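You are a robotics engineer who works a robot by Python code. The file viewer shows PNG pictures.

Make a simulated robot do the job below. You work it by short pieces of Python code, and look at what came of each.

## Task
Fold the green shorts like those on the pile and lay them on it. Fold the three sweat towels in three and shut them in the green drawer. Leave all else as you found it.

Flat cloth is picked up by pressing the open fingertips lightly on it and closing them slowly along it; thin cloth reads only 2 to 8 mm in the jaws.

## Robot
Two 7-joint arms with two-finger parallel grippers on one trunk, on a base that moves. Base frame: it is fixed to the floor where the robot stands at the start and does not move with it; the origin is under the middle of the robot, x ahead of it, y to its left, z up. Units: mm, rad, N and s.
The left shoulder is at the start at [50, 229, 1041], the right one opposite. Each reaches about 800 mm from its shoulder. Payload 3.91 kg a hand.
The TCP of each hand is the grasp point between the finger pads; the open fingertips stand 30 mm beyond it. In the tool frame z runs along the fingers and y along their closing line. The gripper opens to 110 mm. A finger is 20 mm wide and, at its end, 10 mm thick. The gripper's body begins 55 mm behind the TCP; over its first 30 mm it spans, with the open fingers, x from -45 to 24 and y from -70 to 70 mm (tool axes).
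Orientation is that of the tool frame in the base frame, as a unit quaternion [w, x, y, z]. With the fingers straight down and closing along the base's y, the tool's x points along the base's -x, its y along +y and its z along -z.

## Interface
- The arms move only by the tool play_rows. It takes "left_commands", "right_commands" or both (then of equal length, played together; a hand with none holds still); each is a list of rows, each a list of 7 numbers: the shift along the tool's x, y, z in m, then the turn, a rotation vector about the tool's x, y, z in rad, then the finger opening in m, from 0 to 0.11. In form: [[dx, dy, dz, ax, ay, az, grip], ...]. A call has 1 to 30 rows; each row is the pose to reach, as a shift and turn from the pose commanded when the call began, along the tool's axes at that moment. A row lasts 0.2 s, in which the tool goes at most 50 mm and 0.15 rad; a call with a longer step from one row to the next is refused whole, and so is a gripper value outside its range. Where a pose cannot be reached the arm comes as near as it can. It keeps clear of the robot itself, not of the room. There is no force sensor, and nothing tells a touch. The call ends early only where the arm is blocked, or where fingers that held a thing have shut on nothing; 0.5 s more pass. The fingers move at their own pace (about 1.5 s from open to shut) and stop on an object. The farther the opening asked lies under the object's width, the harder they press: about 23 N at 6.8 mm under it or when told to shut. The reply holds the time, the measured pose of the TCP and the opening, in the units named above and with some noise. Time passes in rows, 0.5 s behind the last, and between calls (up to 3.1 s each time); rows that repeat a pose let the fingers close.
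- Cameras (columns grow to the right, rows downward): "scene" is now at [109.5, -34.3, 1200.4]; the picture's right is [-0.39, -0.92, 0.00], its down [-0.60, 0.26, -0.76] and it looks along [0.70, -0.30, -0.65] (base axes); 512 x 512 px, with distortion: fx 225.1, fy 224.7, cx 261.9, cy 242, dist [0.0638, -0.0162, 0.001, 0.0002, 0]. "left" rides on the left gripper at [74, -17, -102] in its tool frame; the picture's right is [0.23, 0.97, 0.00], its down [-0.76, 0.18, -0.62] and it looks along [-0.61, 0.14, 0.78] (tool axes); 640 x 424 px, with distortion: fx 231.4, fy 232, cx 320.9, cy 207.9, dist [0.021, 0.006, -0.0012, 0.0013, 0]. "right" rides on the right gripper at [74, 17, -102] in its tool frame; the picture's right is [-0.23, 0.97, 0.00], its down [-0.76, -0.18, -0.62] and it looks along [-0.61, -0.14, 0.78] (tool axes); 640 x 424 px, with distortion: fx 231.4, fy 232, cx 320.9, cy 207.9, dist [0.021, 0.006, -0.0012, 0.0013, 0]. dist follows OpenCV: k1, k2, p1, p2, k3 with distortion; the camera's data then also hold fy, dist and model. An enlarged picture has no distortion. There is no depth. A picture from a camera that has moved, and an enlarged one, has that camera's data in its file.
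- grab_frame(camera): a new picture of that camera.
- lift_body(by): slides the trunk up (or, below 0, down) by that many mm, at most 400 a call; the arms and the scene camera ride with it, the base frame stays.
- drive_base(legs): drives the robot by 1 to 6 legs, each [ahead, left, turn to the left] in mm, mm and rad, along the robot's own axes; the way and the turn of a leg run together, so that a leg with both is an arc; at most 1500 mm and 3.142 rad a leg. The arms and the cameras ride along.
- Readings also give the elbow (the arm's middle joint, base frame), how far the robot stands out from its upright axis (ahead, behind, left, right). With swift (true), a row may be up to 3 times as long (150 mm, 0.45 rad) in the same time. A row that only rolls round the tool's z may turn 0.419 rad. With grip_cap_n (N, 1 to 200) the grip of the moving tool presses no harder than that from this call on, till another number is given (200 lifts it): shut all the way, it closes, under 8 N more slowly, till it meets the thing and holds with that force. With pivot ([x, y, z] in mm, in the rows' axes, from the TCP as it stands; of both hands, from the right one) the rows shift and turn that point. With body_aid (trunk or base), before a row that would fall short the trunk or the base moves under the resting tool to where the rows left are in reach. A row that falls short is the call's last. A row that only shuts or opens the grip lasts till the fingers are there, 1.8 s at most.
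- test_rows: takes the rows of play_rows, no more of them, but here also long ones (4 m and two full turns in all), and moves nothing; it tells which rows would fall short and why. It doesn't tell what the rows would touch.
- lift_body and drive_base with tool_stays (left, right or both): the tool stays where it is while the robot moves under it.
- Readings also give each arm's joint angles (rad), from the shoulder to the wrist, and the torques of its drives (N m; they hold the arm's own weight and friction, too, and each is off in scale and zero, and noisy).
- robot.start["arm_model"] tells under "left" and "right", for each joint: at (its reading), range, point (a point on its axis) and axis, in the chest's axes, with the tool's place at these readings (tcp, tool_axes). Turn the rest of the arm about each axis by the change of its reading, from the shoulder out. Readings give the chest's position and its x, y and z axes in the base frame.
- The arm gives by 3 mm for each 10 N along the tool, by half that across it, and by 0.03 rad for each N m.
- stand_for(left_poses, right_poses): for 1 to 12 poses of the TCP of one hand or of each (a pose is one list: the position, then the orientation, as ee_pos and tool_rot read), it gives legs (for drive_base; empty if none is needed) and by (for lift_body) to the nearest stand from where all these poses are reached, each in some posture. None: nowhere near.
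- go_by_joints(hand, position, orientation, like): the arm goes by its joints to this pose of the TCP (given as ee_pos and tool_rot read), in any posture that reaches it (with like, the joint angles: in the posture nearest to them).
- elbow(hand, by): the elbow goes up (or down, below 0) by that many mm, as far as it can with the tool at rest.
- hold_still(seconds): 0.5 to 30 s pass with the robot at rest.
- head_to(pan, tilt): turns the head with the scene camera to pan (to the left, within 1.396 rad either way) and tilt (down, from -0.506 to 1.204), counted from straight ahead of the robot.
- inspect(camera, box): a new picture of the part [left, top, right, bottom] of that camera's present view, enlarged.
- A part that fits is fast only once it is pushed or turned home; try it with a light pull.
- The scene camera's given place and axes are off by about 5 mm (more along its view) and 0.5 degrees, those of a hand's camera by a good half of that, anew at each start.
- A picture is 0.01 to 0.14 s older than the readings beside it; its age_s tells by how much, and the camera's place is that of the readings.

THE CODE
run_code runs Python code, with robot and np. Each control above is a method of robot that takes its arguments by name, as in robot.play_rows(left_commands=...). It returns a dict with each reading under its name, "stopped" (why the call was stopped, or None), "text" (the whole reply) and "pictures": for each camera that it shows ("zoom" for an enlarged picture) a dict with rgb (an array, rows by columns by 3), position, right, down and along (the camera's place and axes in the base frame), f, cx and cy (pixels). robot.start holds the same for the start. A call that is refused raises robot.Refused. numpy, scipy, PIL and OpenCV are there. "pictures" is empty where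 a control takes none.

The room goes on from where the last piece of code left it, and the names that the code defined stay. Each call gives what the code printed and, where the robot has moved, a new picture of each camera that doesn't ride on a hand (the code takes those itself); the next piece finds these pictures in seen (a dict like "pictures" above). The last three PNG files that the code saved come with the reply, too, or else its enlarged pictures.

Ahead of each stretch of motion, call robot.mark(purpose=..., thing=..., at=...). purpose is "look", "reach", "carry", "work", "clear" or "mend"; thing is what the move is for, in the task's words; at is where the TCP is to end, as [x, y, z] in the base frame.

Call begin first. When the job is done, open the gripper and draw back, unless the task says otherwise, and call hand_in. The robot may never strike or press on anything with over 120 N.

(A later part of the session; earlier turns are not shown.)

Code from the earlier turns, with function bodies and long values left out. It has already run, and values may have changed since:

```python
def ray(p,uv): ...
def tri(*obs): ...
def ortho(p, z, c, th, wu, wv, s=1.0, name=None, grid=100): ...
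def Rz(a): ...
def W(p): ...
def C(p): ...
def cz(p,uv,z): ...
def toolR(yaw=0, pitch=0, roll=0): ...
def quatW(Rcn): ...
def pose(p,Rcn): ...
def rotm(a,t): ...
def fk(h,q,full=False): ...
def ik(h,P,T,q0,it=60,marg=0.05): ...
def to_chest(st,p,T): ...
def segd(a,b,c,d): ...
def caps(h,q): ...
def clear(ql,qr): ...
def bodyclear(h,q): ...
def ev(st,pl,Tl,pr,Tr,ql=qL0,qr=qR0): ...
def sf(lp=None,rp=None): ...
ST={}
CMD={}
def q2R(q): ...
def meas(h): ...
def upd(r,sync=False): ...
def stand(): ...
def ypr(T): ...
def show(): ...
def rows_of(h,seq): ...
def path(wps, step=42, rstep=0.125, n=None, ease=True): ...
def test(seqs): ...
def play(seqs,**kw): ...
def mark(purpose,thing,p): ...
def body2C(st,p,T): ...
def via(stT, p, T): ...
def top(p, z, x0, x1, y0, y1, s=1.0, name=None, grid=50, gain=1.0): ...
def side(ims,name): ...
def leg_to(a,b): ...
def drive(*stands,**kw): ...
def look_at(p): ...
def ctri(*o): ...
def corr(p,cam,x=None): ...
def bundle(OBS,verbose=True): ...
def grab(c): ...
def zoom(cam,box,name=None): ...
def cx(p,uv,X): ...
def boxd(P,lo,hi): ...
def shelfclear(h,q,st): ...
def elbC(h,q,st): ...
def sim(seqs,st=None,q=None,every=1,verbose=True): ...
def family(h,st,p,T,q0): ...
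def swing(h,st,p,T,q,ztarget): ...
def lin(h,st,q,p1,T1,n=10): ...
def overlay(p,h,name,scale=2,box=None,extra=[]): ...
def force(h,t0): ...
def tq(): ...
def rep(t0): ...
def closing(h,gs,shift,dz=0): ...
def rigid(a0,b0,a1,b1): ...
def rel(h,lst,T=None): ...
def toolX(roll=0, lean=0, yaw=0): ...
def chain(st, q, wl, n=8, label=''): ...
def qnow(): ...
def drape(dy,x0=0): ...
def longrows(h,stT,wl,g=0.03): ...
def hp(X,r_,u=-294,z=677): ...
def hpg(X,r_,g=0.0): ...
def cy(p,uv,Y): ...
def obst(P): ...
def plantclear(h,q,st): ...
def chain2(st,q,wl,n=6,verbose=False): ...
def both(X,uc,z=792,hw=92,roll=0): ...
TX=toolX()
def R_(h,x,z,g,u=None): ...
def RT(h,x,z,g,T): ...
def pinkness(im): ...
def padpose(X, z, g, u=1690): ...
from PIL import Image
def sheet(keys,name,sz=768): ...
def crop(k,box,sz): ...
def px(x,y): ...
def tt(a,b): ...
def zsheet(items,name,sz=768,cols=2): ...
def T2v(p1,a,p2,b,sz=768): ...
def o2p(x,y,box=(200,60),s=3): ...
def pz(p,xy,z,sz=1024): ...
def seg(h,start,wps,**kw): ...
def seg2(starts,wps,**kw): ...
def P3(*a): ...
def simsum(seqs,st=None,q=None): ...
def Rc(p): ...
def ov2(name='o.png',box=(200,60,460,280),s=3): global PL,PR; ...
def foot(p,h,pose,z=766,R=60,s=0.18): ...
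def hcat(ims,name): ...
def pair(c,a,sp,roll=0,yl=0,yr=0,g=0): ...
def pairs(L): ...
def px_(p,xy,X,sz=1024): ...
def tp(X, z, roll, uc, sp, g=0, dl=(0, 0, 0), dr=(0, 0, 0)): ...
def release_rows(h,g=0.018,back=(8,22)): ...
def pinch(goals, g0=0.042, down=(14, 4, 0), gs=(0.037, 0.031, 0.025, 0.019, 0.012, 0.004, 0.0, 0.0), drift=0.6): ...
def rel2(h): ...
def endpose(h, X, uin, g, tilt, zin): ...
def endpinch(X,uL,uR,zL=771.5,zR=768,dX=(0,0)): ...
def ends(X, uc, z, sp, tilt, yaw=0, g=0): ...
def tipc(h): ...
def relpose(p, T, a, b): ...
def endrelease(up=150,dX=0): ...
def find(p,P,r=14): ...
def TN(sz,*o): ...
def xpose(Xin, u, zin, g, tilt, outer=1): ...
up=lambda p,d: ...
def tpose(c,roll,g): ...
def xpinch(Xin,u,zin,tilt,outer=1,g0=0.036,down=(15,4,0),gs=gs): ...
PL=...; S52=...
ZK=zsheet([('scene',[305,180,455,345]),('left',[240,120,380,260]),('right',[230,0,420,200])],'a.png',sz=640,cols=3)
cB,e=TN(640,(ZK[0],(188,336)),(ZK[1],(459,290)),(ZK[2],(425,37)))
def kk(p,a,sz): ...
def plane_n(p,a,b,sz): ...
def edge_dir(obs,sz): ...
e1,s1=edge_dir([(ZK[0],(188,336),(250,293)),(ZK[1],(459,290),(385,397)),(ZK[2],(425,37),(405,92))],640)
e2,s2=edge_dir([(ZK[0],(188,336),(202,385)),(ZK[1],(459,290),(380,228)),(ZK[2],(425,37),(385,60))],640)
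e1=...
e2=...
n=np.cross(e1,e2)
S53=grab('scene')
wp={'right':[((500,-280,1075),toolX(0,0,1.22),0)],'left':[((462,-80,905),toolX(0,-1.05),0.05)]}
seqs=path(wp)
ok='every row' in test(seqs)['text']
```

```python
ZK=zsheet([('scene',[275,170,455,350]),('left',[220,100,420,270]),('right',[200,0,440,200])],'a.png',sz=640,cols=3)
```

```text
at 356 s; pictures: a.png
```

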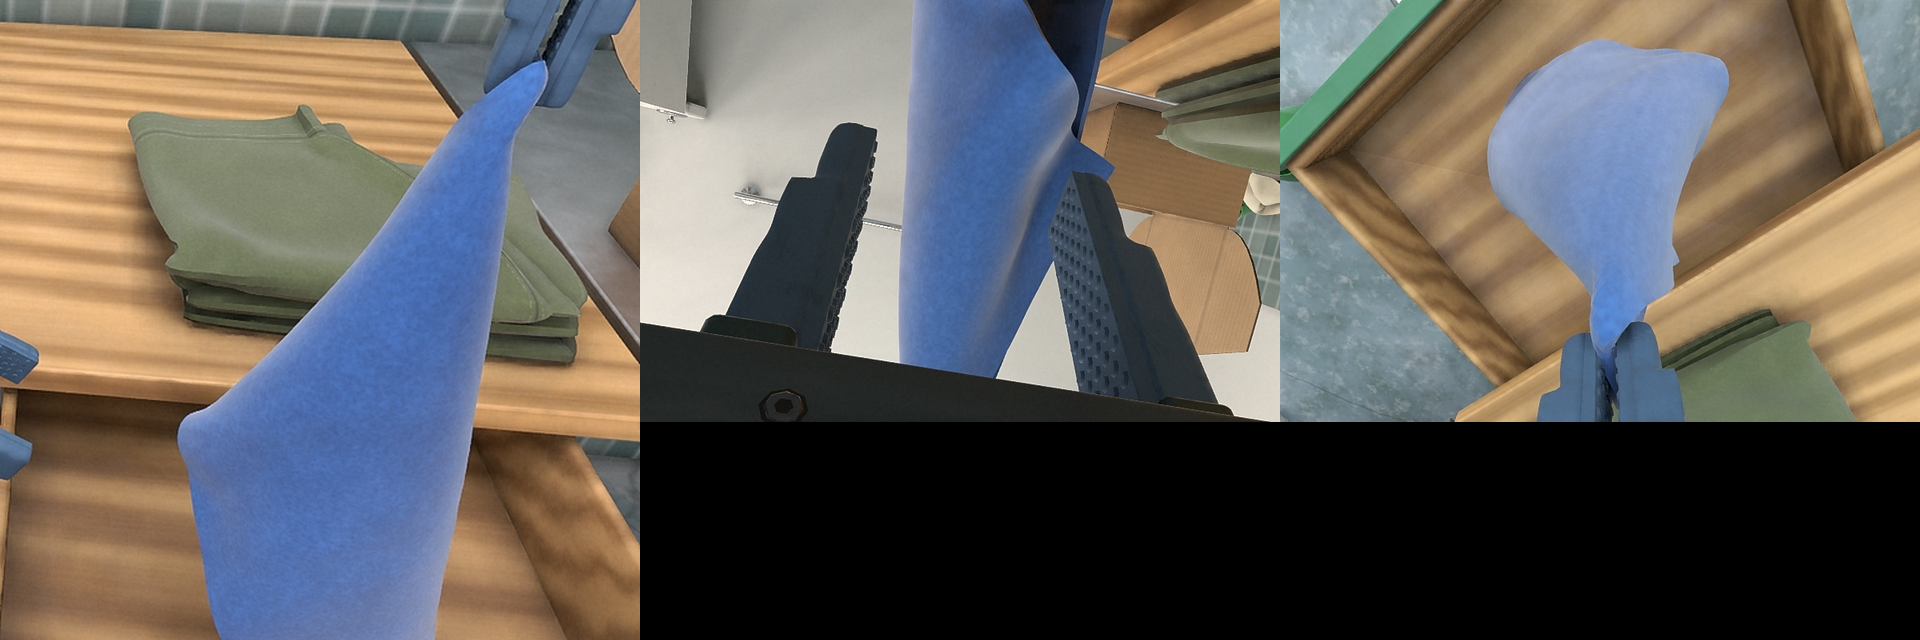

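```python
print(TN(640,(ZK[1],(472,165)),(ZK[2],(397,262))))
print('bulge',TN(640,(ZK[0],(180,435)),(ZK[1],(435,100)),(ZK[2],(445,70))))
PL=grab('left');PR=grab('right');S53=grab('scene')
hcat([Image.fromarray(PL['rgb']).resize((960,636)),Image.fromarray(S53['rgb']).crop((200,140,512,420)).resize((709,636),Image.LANCZOS)],'o.png')
```

```text
(array([ 556.2, -261.2,  862.7]), [0.8, 0.8])
bulge (array([ 495. , -188.3,  843.5]), [3.9, 14.1, 10.8])
at 360 s; pictures: o.png
```

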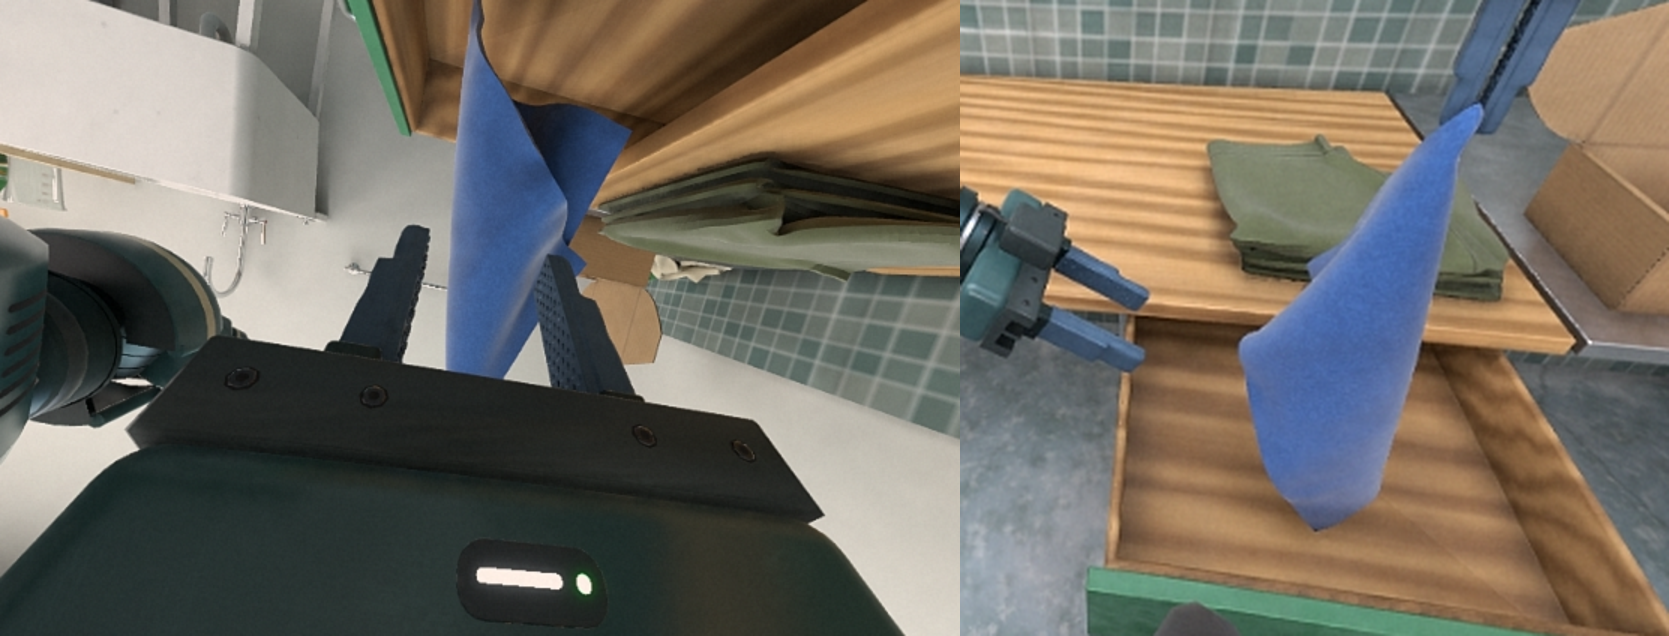

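```python
wp={'right':[((490,-280,1085),toolX(0,0,2.44),0)]}
seqs=path(wp,rstep=0.11);print(len(seqs['right']))
ok='every row' in test(seqs)['text']; q=simsum(seqs)
if ok:
    mark('mend','blue sweat towel, turn its free corner to the left hand',(490,-280,1085))
    r=play(seqs);print(ST['right_opening'])
```

```text
13
every row is in reach
{'err': 0, 'arms': 205, 'shL': 633, 'shR': 902, 'bL': 161, 'bR': 186} qL [1.54, 0.98, -1.63, 2.14, 2.16, -0.6, -0.77] qR [2.09, 0.64, -1.45, 1.66, -1.09, 1.94, -2.88] elb [ 326.   352.4 1019.2] [ 357.  -522.5 1157.1]
4.2
at 366 s; pictures: scene
```

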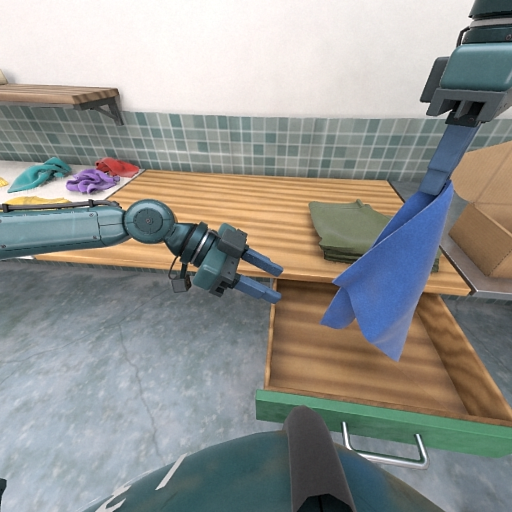

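```python
ZK=zsheet([('scene',[275,170,455,350]),('left',[220,60,440,270]),('right',[200,0,440,220])],'a.png',sz=640,cols=3)
```

```text
at 367 s; pictures: a.png
```

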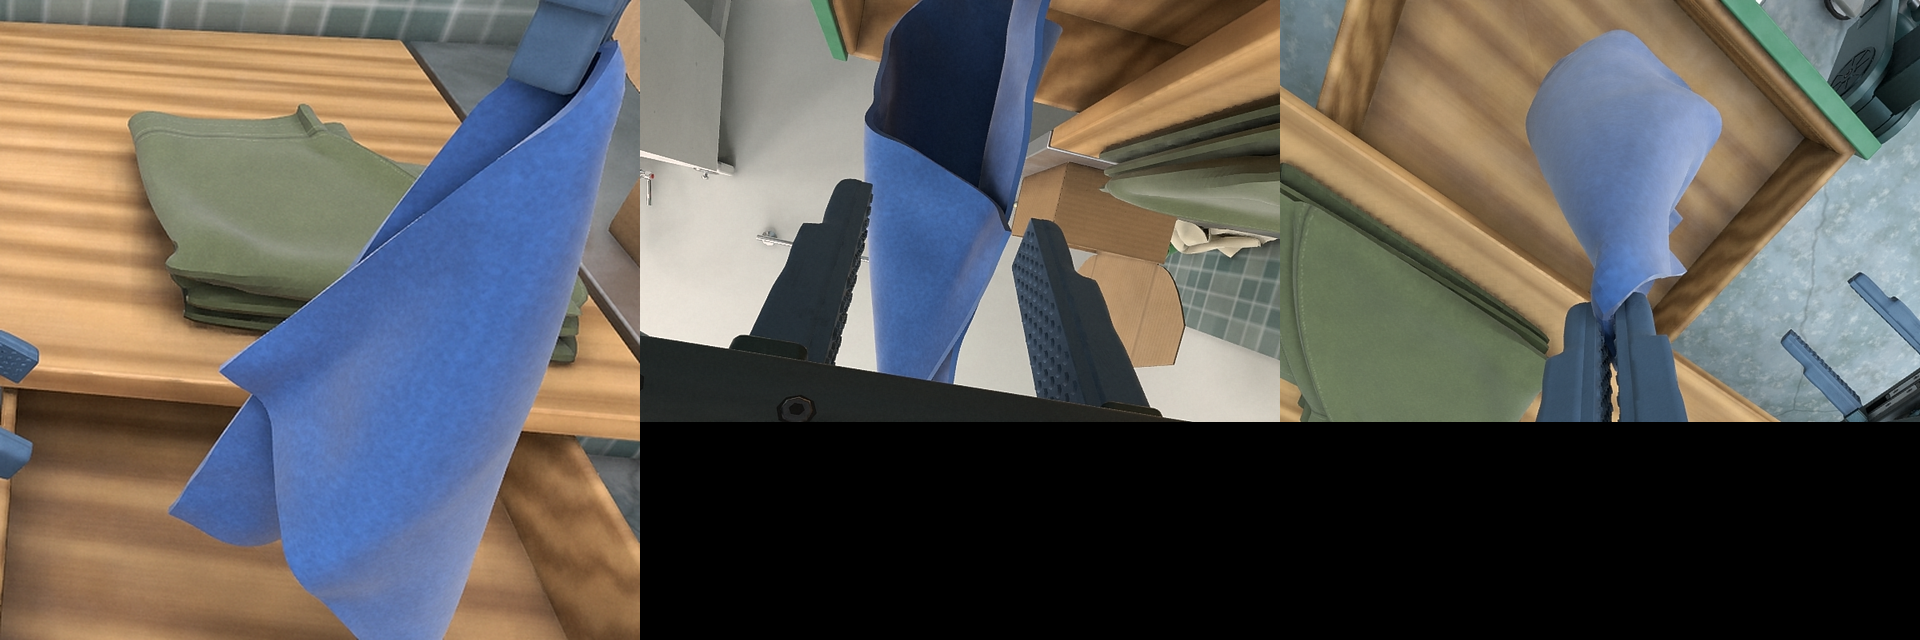

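```python
cB,e=TN(640,(ZK[0],(220,370)),(ZK[1],(370,230)),(ZK[2],(406,272)));print(cB,e,np.linalg.norm(cB-tipc('right')),tipc('right'))
print('D',TN(640,(ZK[0],(170,514)),(ZK[2],(402,220))))
print('kink',TN(640,(ZK[0],(262,398)),(ZK[1],(355,205))))
e1,s1=edge_dir([(ZK[0],(220,370),(300,310)),(ZK[1],(370,230),(335,315)),(ZK[2],(406,272),(375,280))],640);print(np.round(e1,2).tolist(),s1)
ZK2=zsheet([('scene',[305,245,385,335]),('left',[300,100,400,230]),('right',[320,90,400,170])],'a.png',sz=640,cols=3)
print([p['age_s'] if 'age_s' in p else None for p in ZK2])
```

```text
[ 503.3 -200.3  882.1] [1.9, 4.2, 3.2] 190.86298991671782 [ 490. -280. 1055.]
D (array([ 490.9, -192.3,  771.6]), [1.2, 1.2])
kink (array([ 500.8, -225.5,  868.5]), [2.1, 2.1])
[-0.04, -0.49, 0.87] [1.7 0.5 0. ]
[0.031, 0.037, 0.029]
at 368 s; pictures: a.png
```

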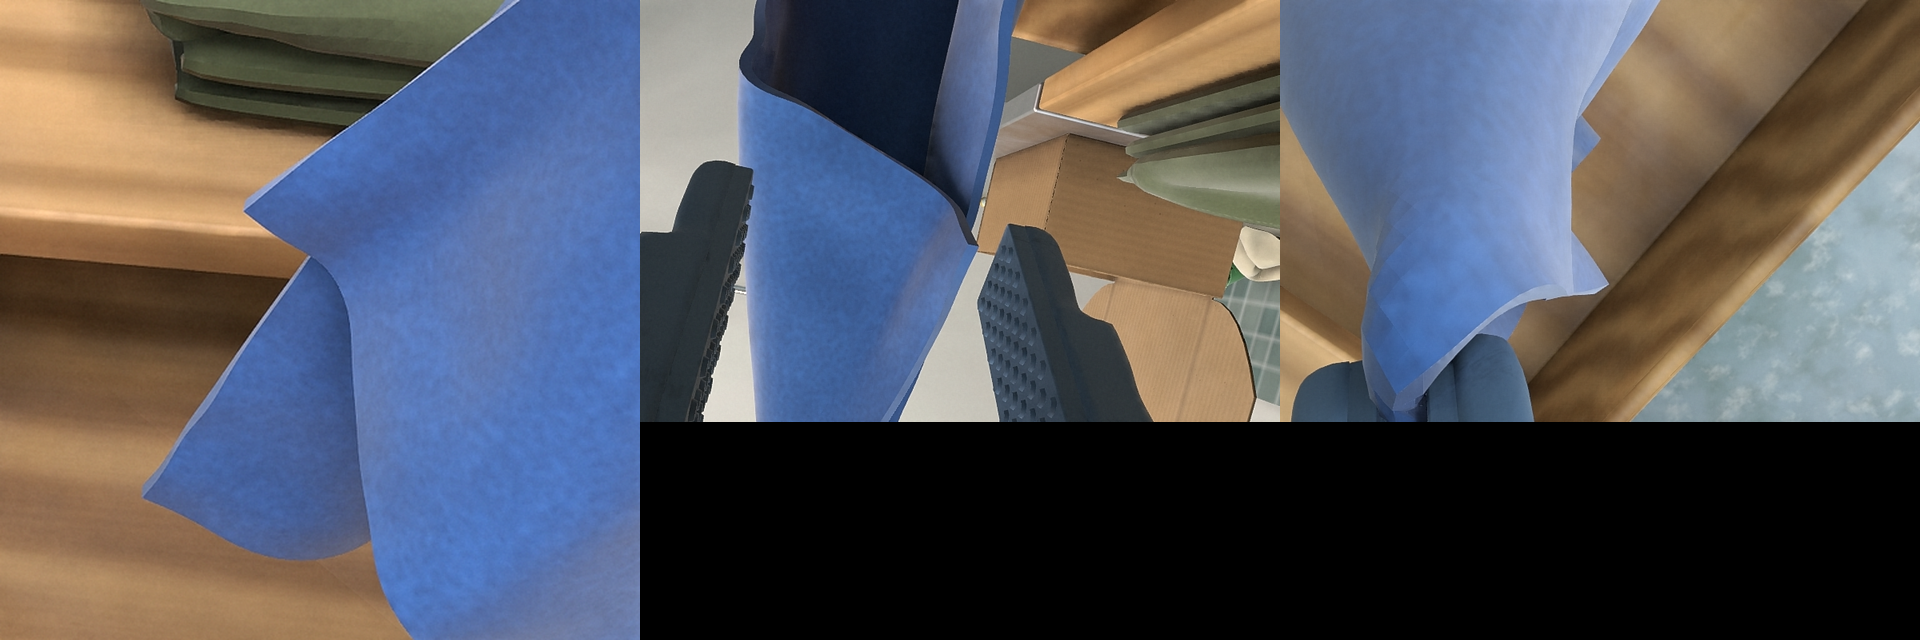

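```python
cB2,e=TN(640,(ZK2[0],(245,209)),(ZK2[1],(337,245)),(ZK2[2],(328,286)));print(cB2,e,TN(640,(ZK2[0],(245,209)),(ZK2[1],(337,245))))
Tg=toolX(0,-1.06);f_=Tg[:,2];e1=-Tg[:,0] if Tg[2,0]<0 else Tg[:,0]
tipg=cB2+12*e1+14*f_;print(tipg,f_,e1)
wp={'left':[(tipg-(30+40)*f_,Tg,0.04),(tipg-30*f_,Tg,0.036)]}
seqs=path(wp,step=22);print(len(seqs['left']))
ok='every row' in test(seqs)['text']; q=simsum(seqs)
if ok:
    mark('reach','blue sweat towel, hanging corner',tipg-30*f_)
    r=play(seqs)
    ZK=zsheet([('scene',[290,235,380,325]),('left',[260,120,400,250]),('right',[320,90,440,200])],'a.png',sz=640,cols=3)
```

```text
[ 505.1 -200.8  881.2] [2.8, 4.1, 1.5] (array([ 506.3, -201.4,  880.9]), [3.4, 3.4])
[ 505.1 -218.9  884.8] [ 0.  -0.9 -0.5] [ 0.  -0.5  0.9]
8
every row is in reach
{'err': 0, 'arms': 157, 'shL': 598, 'shR': 941, 'bL': 167, 'bR': 200} qL [1.58, 0.57, -1.69, 1.87, 2.07, -0.47, -0.61] qR [2.14, 0.65, -1.52, 1.66, -1.06, 1.91, -2.9] elb [ 408.4  255.7 1027.1] [ 349.7 -523.9 1166.8]
at 370 s; pictures: scene, a.png
```

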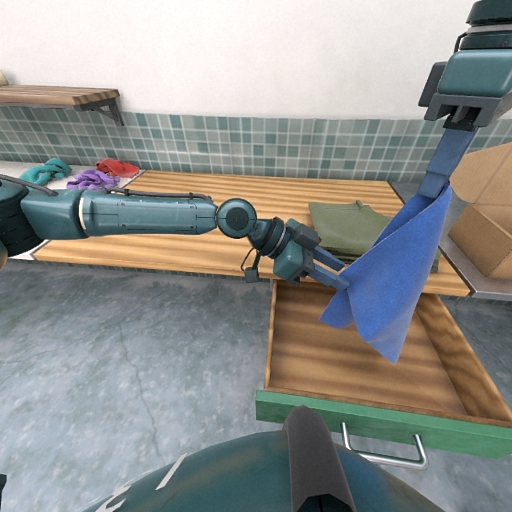

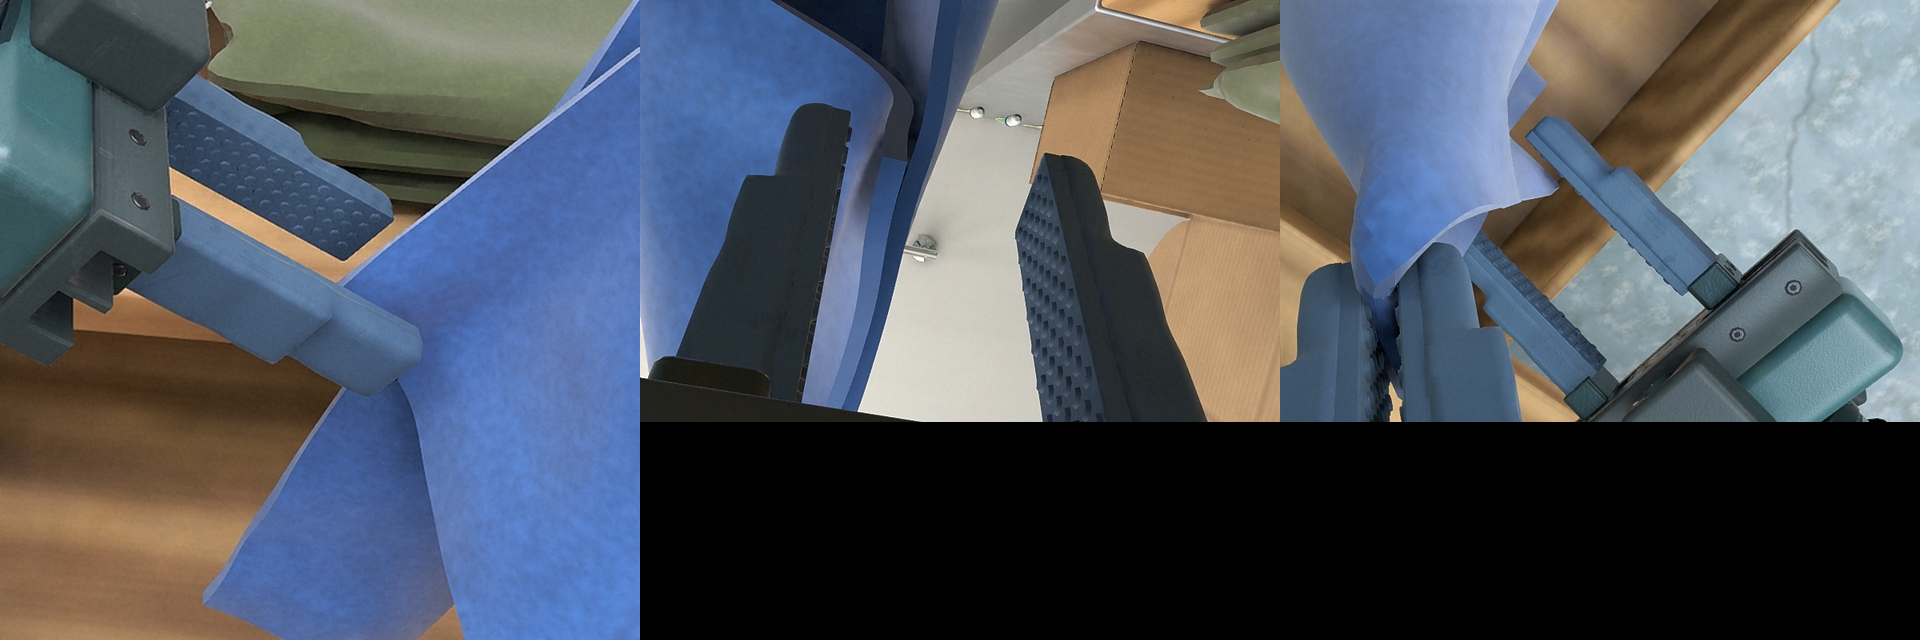

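```python
p,T=CMD['left']
r=play({'left':[(p+[-3,0,0]-f_*1,T,0.024),(p+[-6,0,0]-f_*1.5,T,0.01),(p+[-6,0,0]-f_*1.5,T,0.0)]});print(ST['left_opening'])
ZK=zsheet([('scene',[290,235,380,325]),('left',[260,120,400,250]),('right',[320,90,440,200])],'a.png',sz=640,cols=3)
```

```text
3.0
at 372 s; pictures: scene, a.png
```

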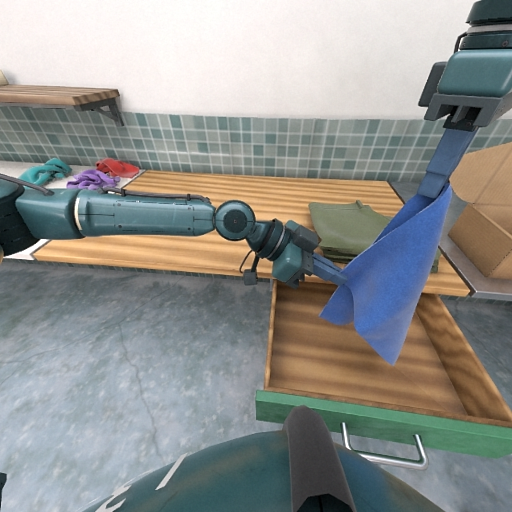

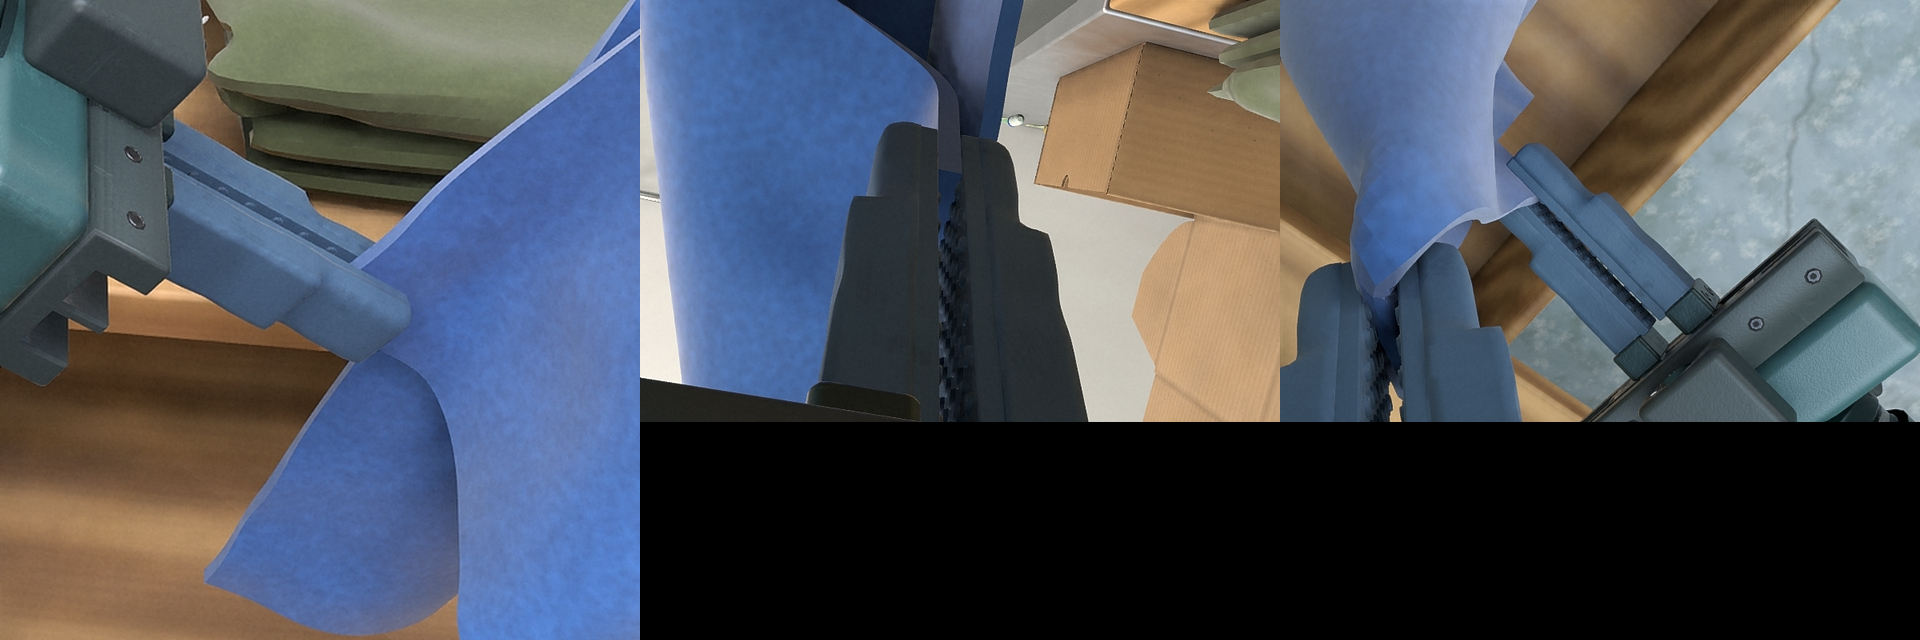

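```python
def tq_(c,T,g=0): return (P3(*c)-30*T[:,2],T,g)
print(tipc('left'),tipc('right'))
wp={'left':[tq_((485,-165,915),toolX(0,-0.8)),tq_((465,-85,985),toolX(0,-0.42)),tq_((450,-13,1050),TX)],
    'right':[tq_((480,-268,1055),toolX(0,0,1.65)),tq_((465,-250,1053),toolX(0,0,0.8)),tq_((450,-231,1050),TX)]}
seqs=path(wp,rstep=0.135);print(len(seqs['left']),max(np.linalg.norm((a_[0]+30*a_[1][:,2])-(b_[0]+30*b_[1][:,2])) for a_,b_ in zip(seqs['left'],seqs['right'])))
ok='every row' in test(seqs)['text']; q=simsum(seqs)
if ok:
    mark('work','blue sweat towel, spread it between the hands',(450,-13,1080))
    r=play(seqs);print(ST['left_opening'],ST['right_opening'])
```

```text
[ 499.1 -217.6  885.6] [ 490. -280. 1055.]
20 218.0
every row is in reach
{'err': 0, 'arms': 58, 'shL': 598, 'shR': 875, 'bL': 146, 'bR': 147} qL [2.38, 0.57, -1.76, 1.78, 2.28, -1.69, -0.38] qR [2.49, 0.53, -1.91, 1.78, -0.78, 1.61, -0.46] elb [ 326.9  257.1 1222. ] [ 305.3 -493.3 1244.6]
3.0 4.2
at 376 s; pictures: scene
```

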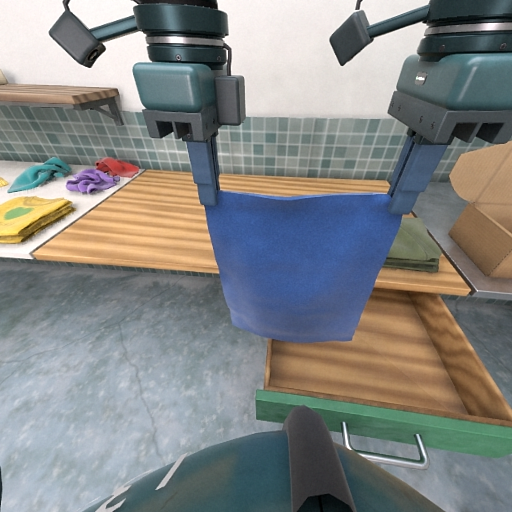

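```python
mark('carry','blue sweat towel to the wooden counter',(590,364,1080))
r=drive((110,170,0.0),(225,255,0.0))
print(stand(),tipc('left'),tipc('right'),ST['left_opening'],ST['right_opening'])
def lay(SP,Xend=935,UC=None):
    UC=UC if UC is not None else stand()[1]+5
    c=(tipc('left')+tipc('right'))/2
    wp=pairs([tp(c[0]+45,c[2]-55,0.08,(c[1]+UC)/2,SP),tp(740,925,0.25,UC,SP),tp(Xend-80,845,0.48,UC,SP),tp(Xend,788,0.6,UC,SP)])
    return path(wp,step=34),UC
SP=219
seqs,UC=lay(SP)
ok='every row' in test(seqs)['text']; q=simsum(seqs)
def lookflat(name='a.png'):
    global PL,PR,SS
    SS=zoom('scene',[200,195,385,345]);PL=grab('left');PR=grab('right')
    hcat([top(SS,764,580,1000,UC-180,UC+180,s=0.6),Image.fromarray(PL['rgb']).crop((120,40,520,300)).resize((600,390)),Image.fromarray(PR['rgb']).crop((120,40,520,300)).resize((600,390))],name)
if ok and not r['stopped']:
    mark('work','blue sweat towel, lay it flat',seqs['left'][-1][0])
    r=play(seqs); print(ST['left_opening'],ST['right_opening'],UC); lookflat()
```

```text
(np.float64(221.94814019404086), np.float64(255.85267843899226), np.float64(-2.168062607516008e-05), np.float64(1025.9)) [ 586.4  366.1 1049.5] [ 587.5  147.9 1049.8] 3.0 4.2
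every row is in reach
{'err': 0, 'arms': 59, 'shL': 221, 'shR': 369, 'bL': 156, 'bR': 155} qL [1.71, 0.22, -2.09, 1.01, 1.46, -0.82, -0.62] qR [1.77, 0.16, -2.23, 0.99, -1.55, 0.76, -0.61] elb [ 576.5  536.8 1058.3] [ 577.    -6.5 1073.7]
3.0 4.2 260.85267843899226
at 385 s; pictures: scene, a.png
```

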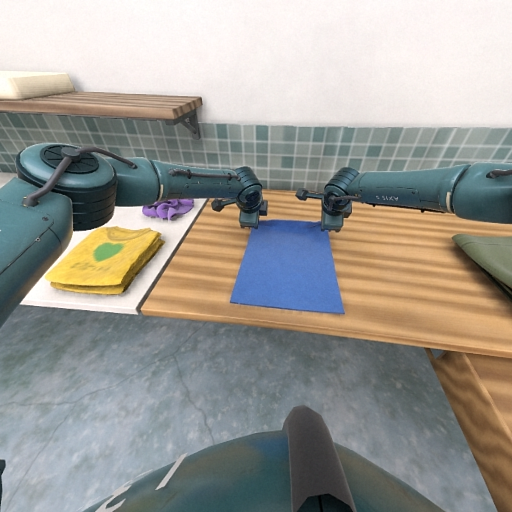

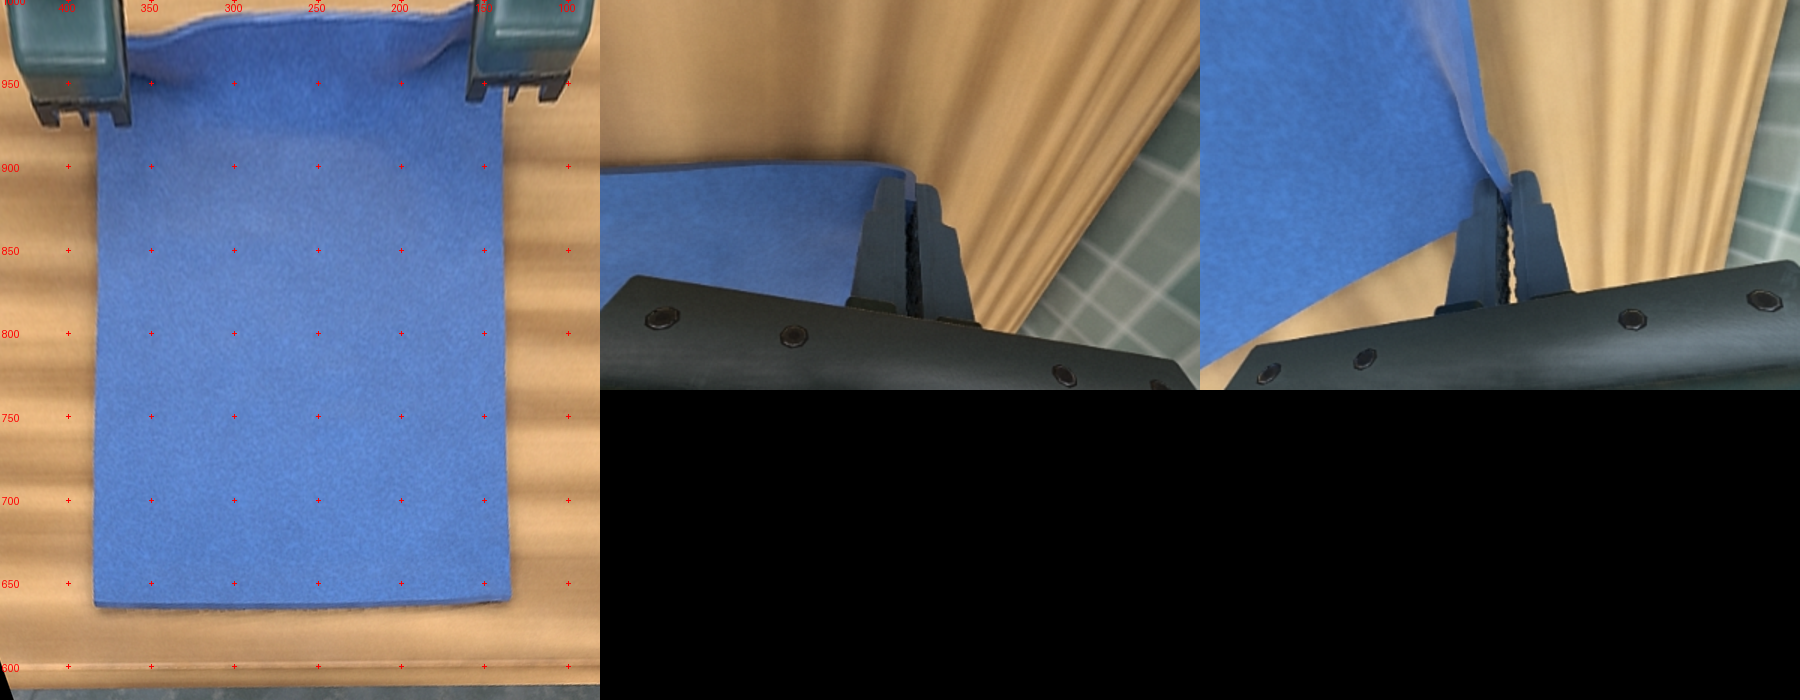

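```python
def fold1(E,UC,SP,dl=0,dr=0,uL=None,uR=None):
    X0=tipc('left')[0];Xe=E+141;m=(X0+Xe)/2;a=(X0-Xe)/2
    wp=pairs([tp(m+a*x,z,ro,UC,SP,dl=(dl*f,0,0),dr=(dr*f,0,0)) for x,z,ro,f in[(0.8,817,0.6,0.1),(0.42,837,0.62,0.3),(-0.05,841,0.65,0.5),(-0.53,826,0.68,0.75),(-0.87,801,0.7,0.9),(-1,783,0.7,1)]])
    s1=path(wp,step=24);out={}
    goals={'left':xpose(E+dl+31,uL-14,763.3,0.035,0.08,-1),'right':xpose(E+dr+31,uR+14,760.3,0.035,0.08,-1)}
    st_={}
    for h in s1:
        p,T,g=s1[h][-1]
        st_[h]=[(p,T,0.018)]+[(p-T[:,2]*b+[0,0,b*0.3],T,0.021) for b in(8,22)]
    wp={h:[((E+58,goals[h][0][1],850),toolX(0.42),0.033),up(goals[h],26)] for h in s1}
    s2=seg2({h:s[-1] for h,s in st_.items()},wp)
    return s1,{h:st_[h]+s2[h] for h in s1},goals
s1,s2,goals=fold1(639,260,219,-1,1,383,134)
full={h:s1[h]+s2[h] for h in s1};print(len(s1['left']),len(s2['left']))
ok='every row' in test(full)['text']; q=simsum(full)
def looknear():
    global SS
    SS=zoom('scene',[200,195,385,345]);ov2()
    hcat([top(SS,768,580,920,UC-180,UC+180,s=0.55),foot(PL,'left',goals['left'],764),foot(PR,'right',goals['right'],764)],'a.png')
if ok:
    mark('work','blue sweat towel, fold the far third in',s1['left'][-1][0])
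    r=play(s1)
    mark('reach','blue sweat towel, near corners',goals['left'][0])
    r=play(s2); looknear()
```

```text
11 10
every row is in reach
{'err': 0, 'arms': 59, 'shL': 214, 'shR': 365, 'bL': 208, 'bR': 208} qL [1.97, 0.53, -2.11, 1.93, 1.72, -1.13, -0.28] qR [2.05, 0.46, -2.22, 1.91, -1.35, 1.03, -0.29] elb [ 530.7  626.1 1124.4] [ 530.8  -95.4 1146.2]
at 390 s; pictures: scene, o.png, a.png
```

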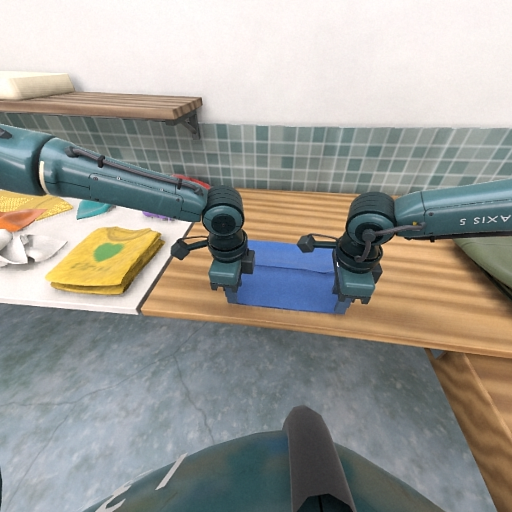

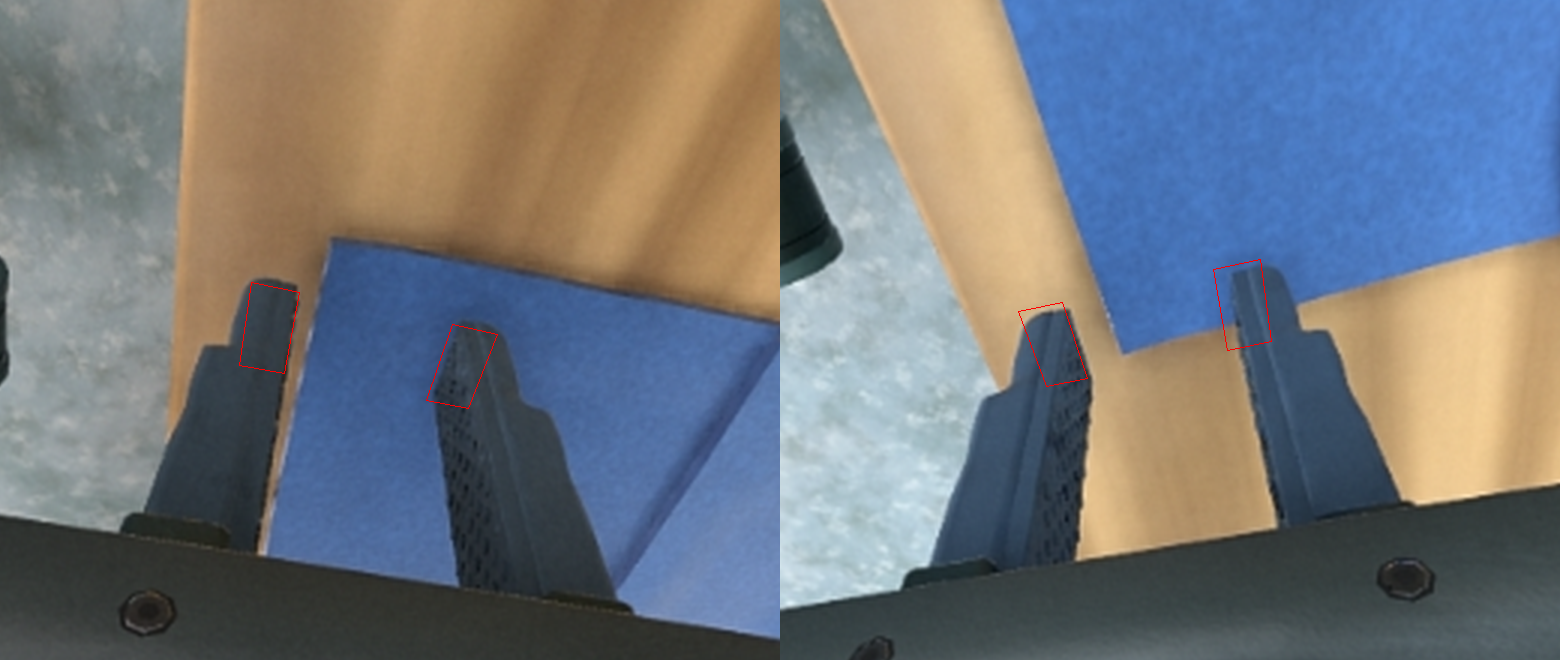

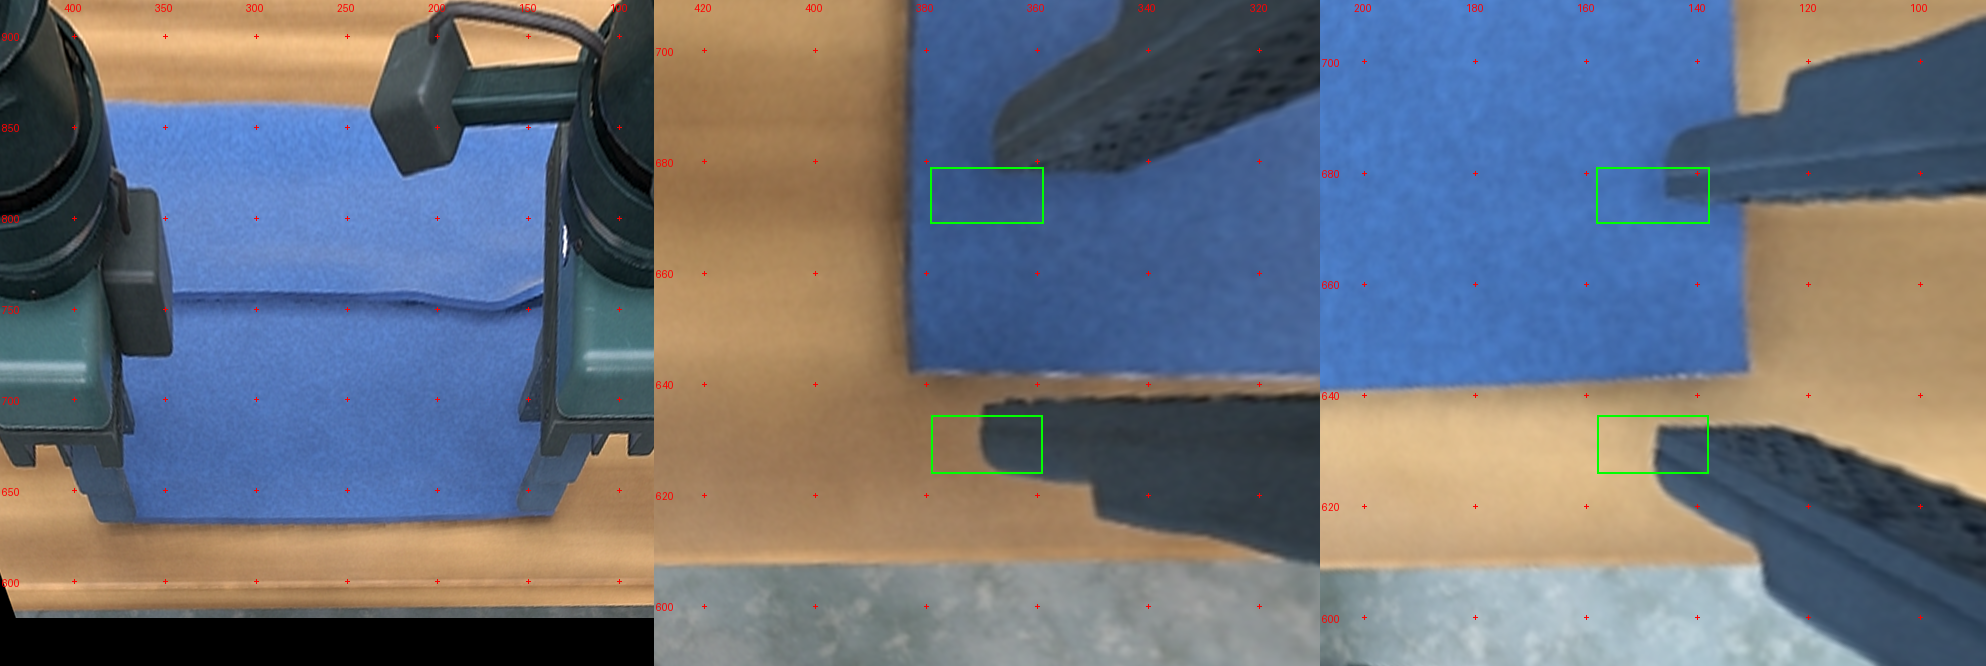

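```python
GS=[0.029,0.023,0.017,0.011,0.005]
seqs={'left':xpinch(671,369,763.3,0.08,-1,0.035,gs=GS),'right':xpinch(671,146,760.3,0.08,-1,0.035,gs=GS)}
t0=tq();r=play(seqs);rep(t0)
ov2()
SS=zoom('scene',[200,195,385,345])
hcat([top(SS,768,580,920,UC-180,UC+180,s=0.55),top(PL,768,640,900,280,440,s=0.42),top(PR,768,640,900,100,300,s=0.42)],'a.png')
```

```text
left cmd [668.1 369.  793. ] err [-0.5  0.3  1.7] ypr [-1.573, 0.004, 0.085] F [-1.   0.4  1.6] open 5.0 [12.0, -0.57, 5.06, -1.53, -0.26, -0.03, -0.07]
right cmd [668.1 146.  790. ] err [0.1 0.4 0.3] ypr [-1.57, 0.0, 0.083] F [ 1.1  1.1 -2.1] open 5.4 [17.02, -0.34, 7.76, -1.15, -0.14, -0.08, 0.04]
at 392 s; pictures: scene, o.png, a.png
```

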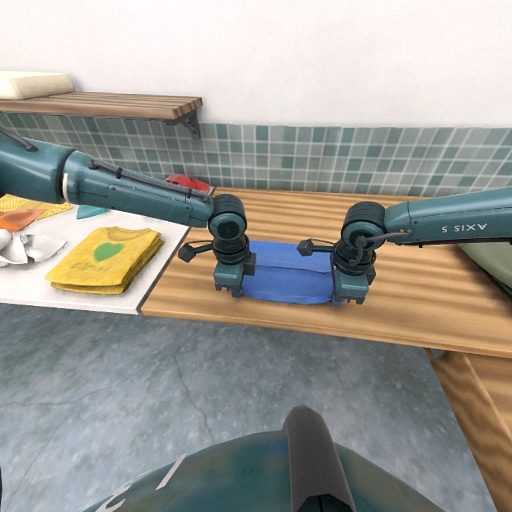

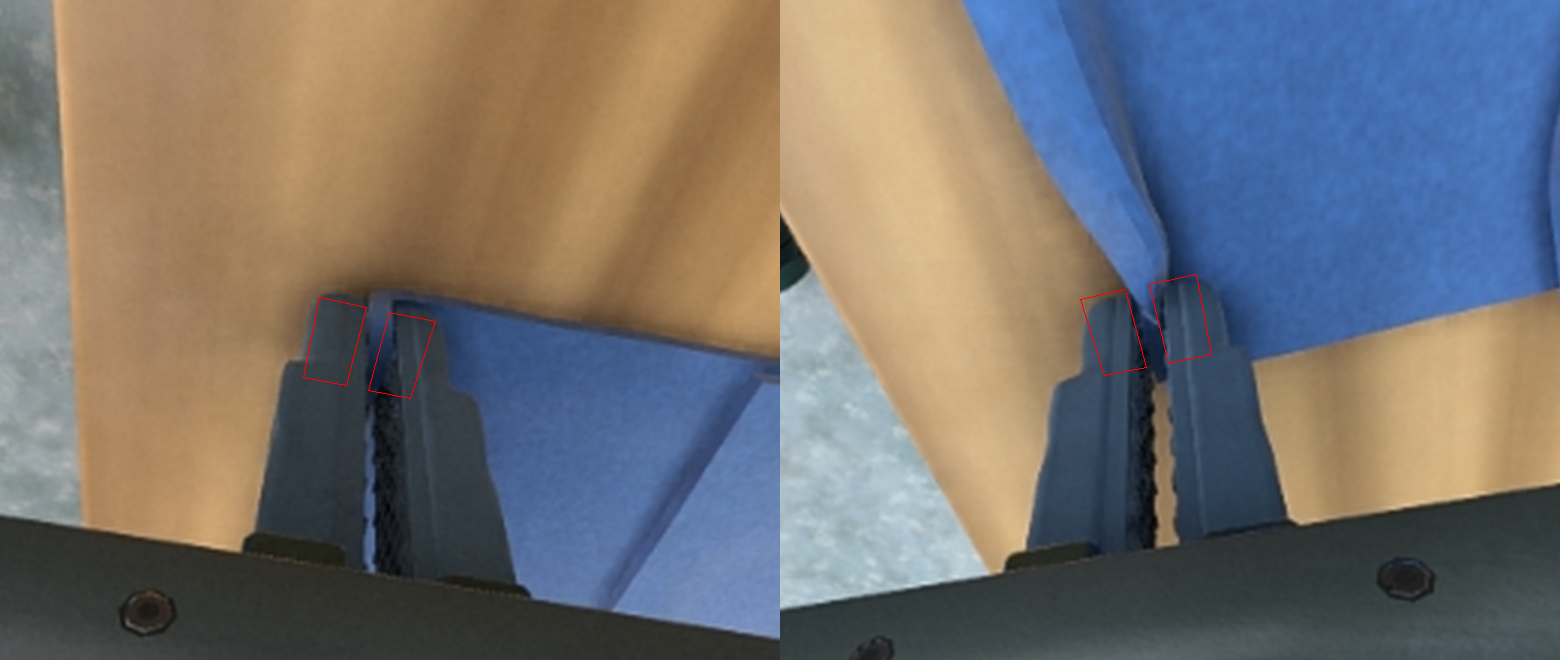

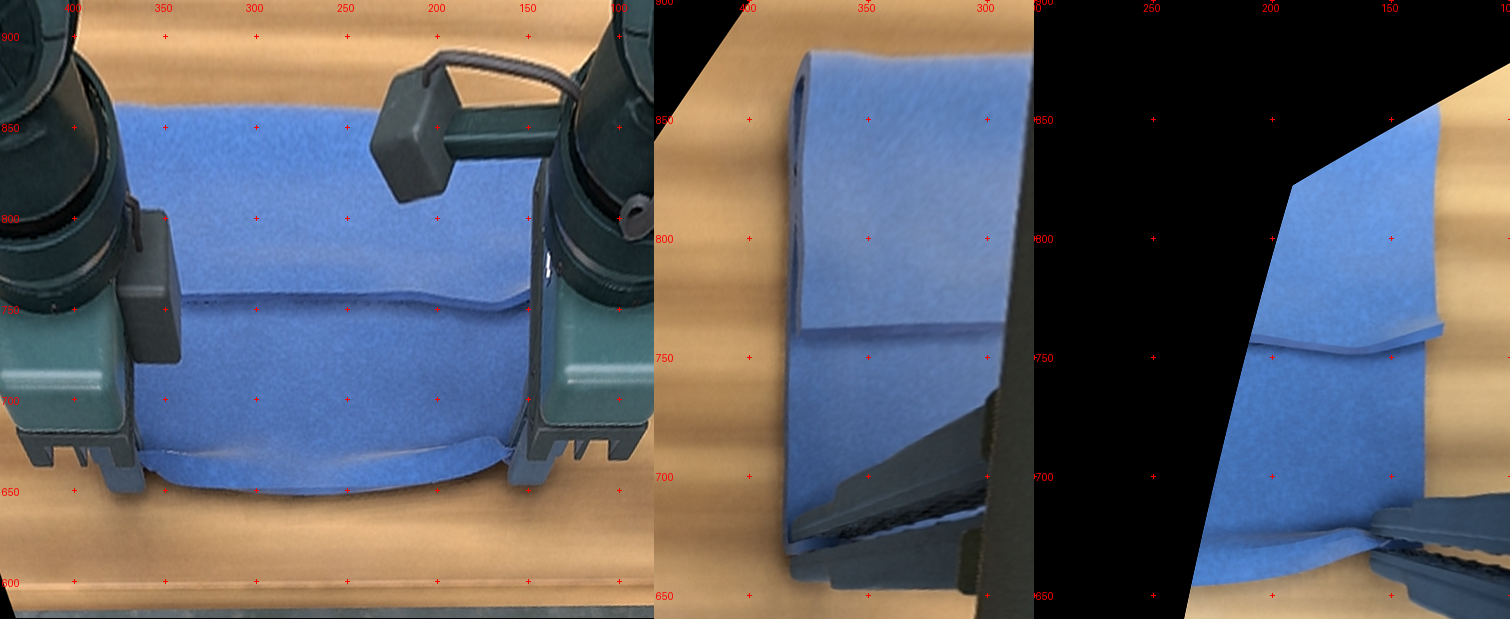

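```python
def fold2(IL,IR,uL,uR,extra=0):
    # IL, IR: X of the inner flap's end at the left and right
    out={};goals={};rel_={}
    wp={}
    for h,I in(('left',IL),('right',IR)):
        c=tipc(h);Xe=I+(I-c[0])-24+extra;m=(c[0]+Xe)/2;a=(Xe-c[0])/2
        wp[h]=[tpose((m+a*x,c[1],z),ro,0) for x,z,ro in[(-0.87,794,0.06),(-0.5,822,0.03),(0.05,832,-0.02),(0.62,817,-0.07),(1,789,-0.1)]]
    s1=path(wp,step=24)
    for h,I,u,zi in(('left',IL,uL-25,771),('right',IR,uR+25,767)):
        p,T,g=s1[h][-1];c=p+30*T[:,2]
        rel_[h]=[tpose(c+[2,0,0],-0.06,0.012),tpose(c+[8,0,0],0.0,0.022),tpose(c+[15,0,1],0.06,0.03),tpose(c+[24,0,4],0.12,0.034),tpose(c+[31,0,16],0.16,0.038)]
        goals[h]=xpose(I-9+42,u,zi,0.048,0.19,-1)
    s2=seg2({h:s[-1] for h,s in rel_.items()},{h:[(goals[h][0]+[45,0,62],goals[h][1],0.046),up(goals[h],30)] for h in rel_})
    return s1,{h:rel_[h]+s2[h] for h in rel_},goals
s1,s2,goals=fold2(760,754,383,133)
full={h:s1[h]+s2[h] for h in s1};print(len(s1['left']),len(s2['left']))
ok='every row' in test(full)['text']; q=simsum(full)
def lookpacket():
    global SS
    SS=zoom('scene',[210,195,375,325]);ov2(box=(160,20,480,280),s=2)
    hcat([top(SS,774,680,920,UC-180,UC+180,s=0.55),foot(PL,'left',goals['left'],772,R=100,s=0.32),foot(PR,'right',goals['right'],770,R=100,s=0.32)],'a.png')
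if ok:
    mark('work','blue sweat towel, fold the near third over',s1['left'][-1][0])
    r=play(s1)
    mark('reach','folded blue sweat towel, its near crease',goals['left'][0])
    r=play(s2); lookpacket()
```

```text
11 10
every row is in reach
{'err': 0, 'arms': 40, 'shL': 202, 'shR': 370, 'bL': 230, 'bR': 229} qL [1.89, 0.38, -2.08, 1.5, 1.74, -1.12, -0.52] qR [1.89, 0.38, -2.09, 1.52, -1.41, 1.11, -0.49] elb [ 554.4  583.9 1108.9] [ 554.7  -70.7 1109.1]
at 398 s; pictures: scene, o.png, a.png
```

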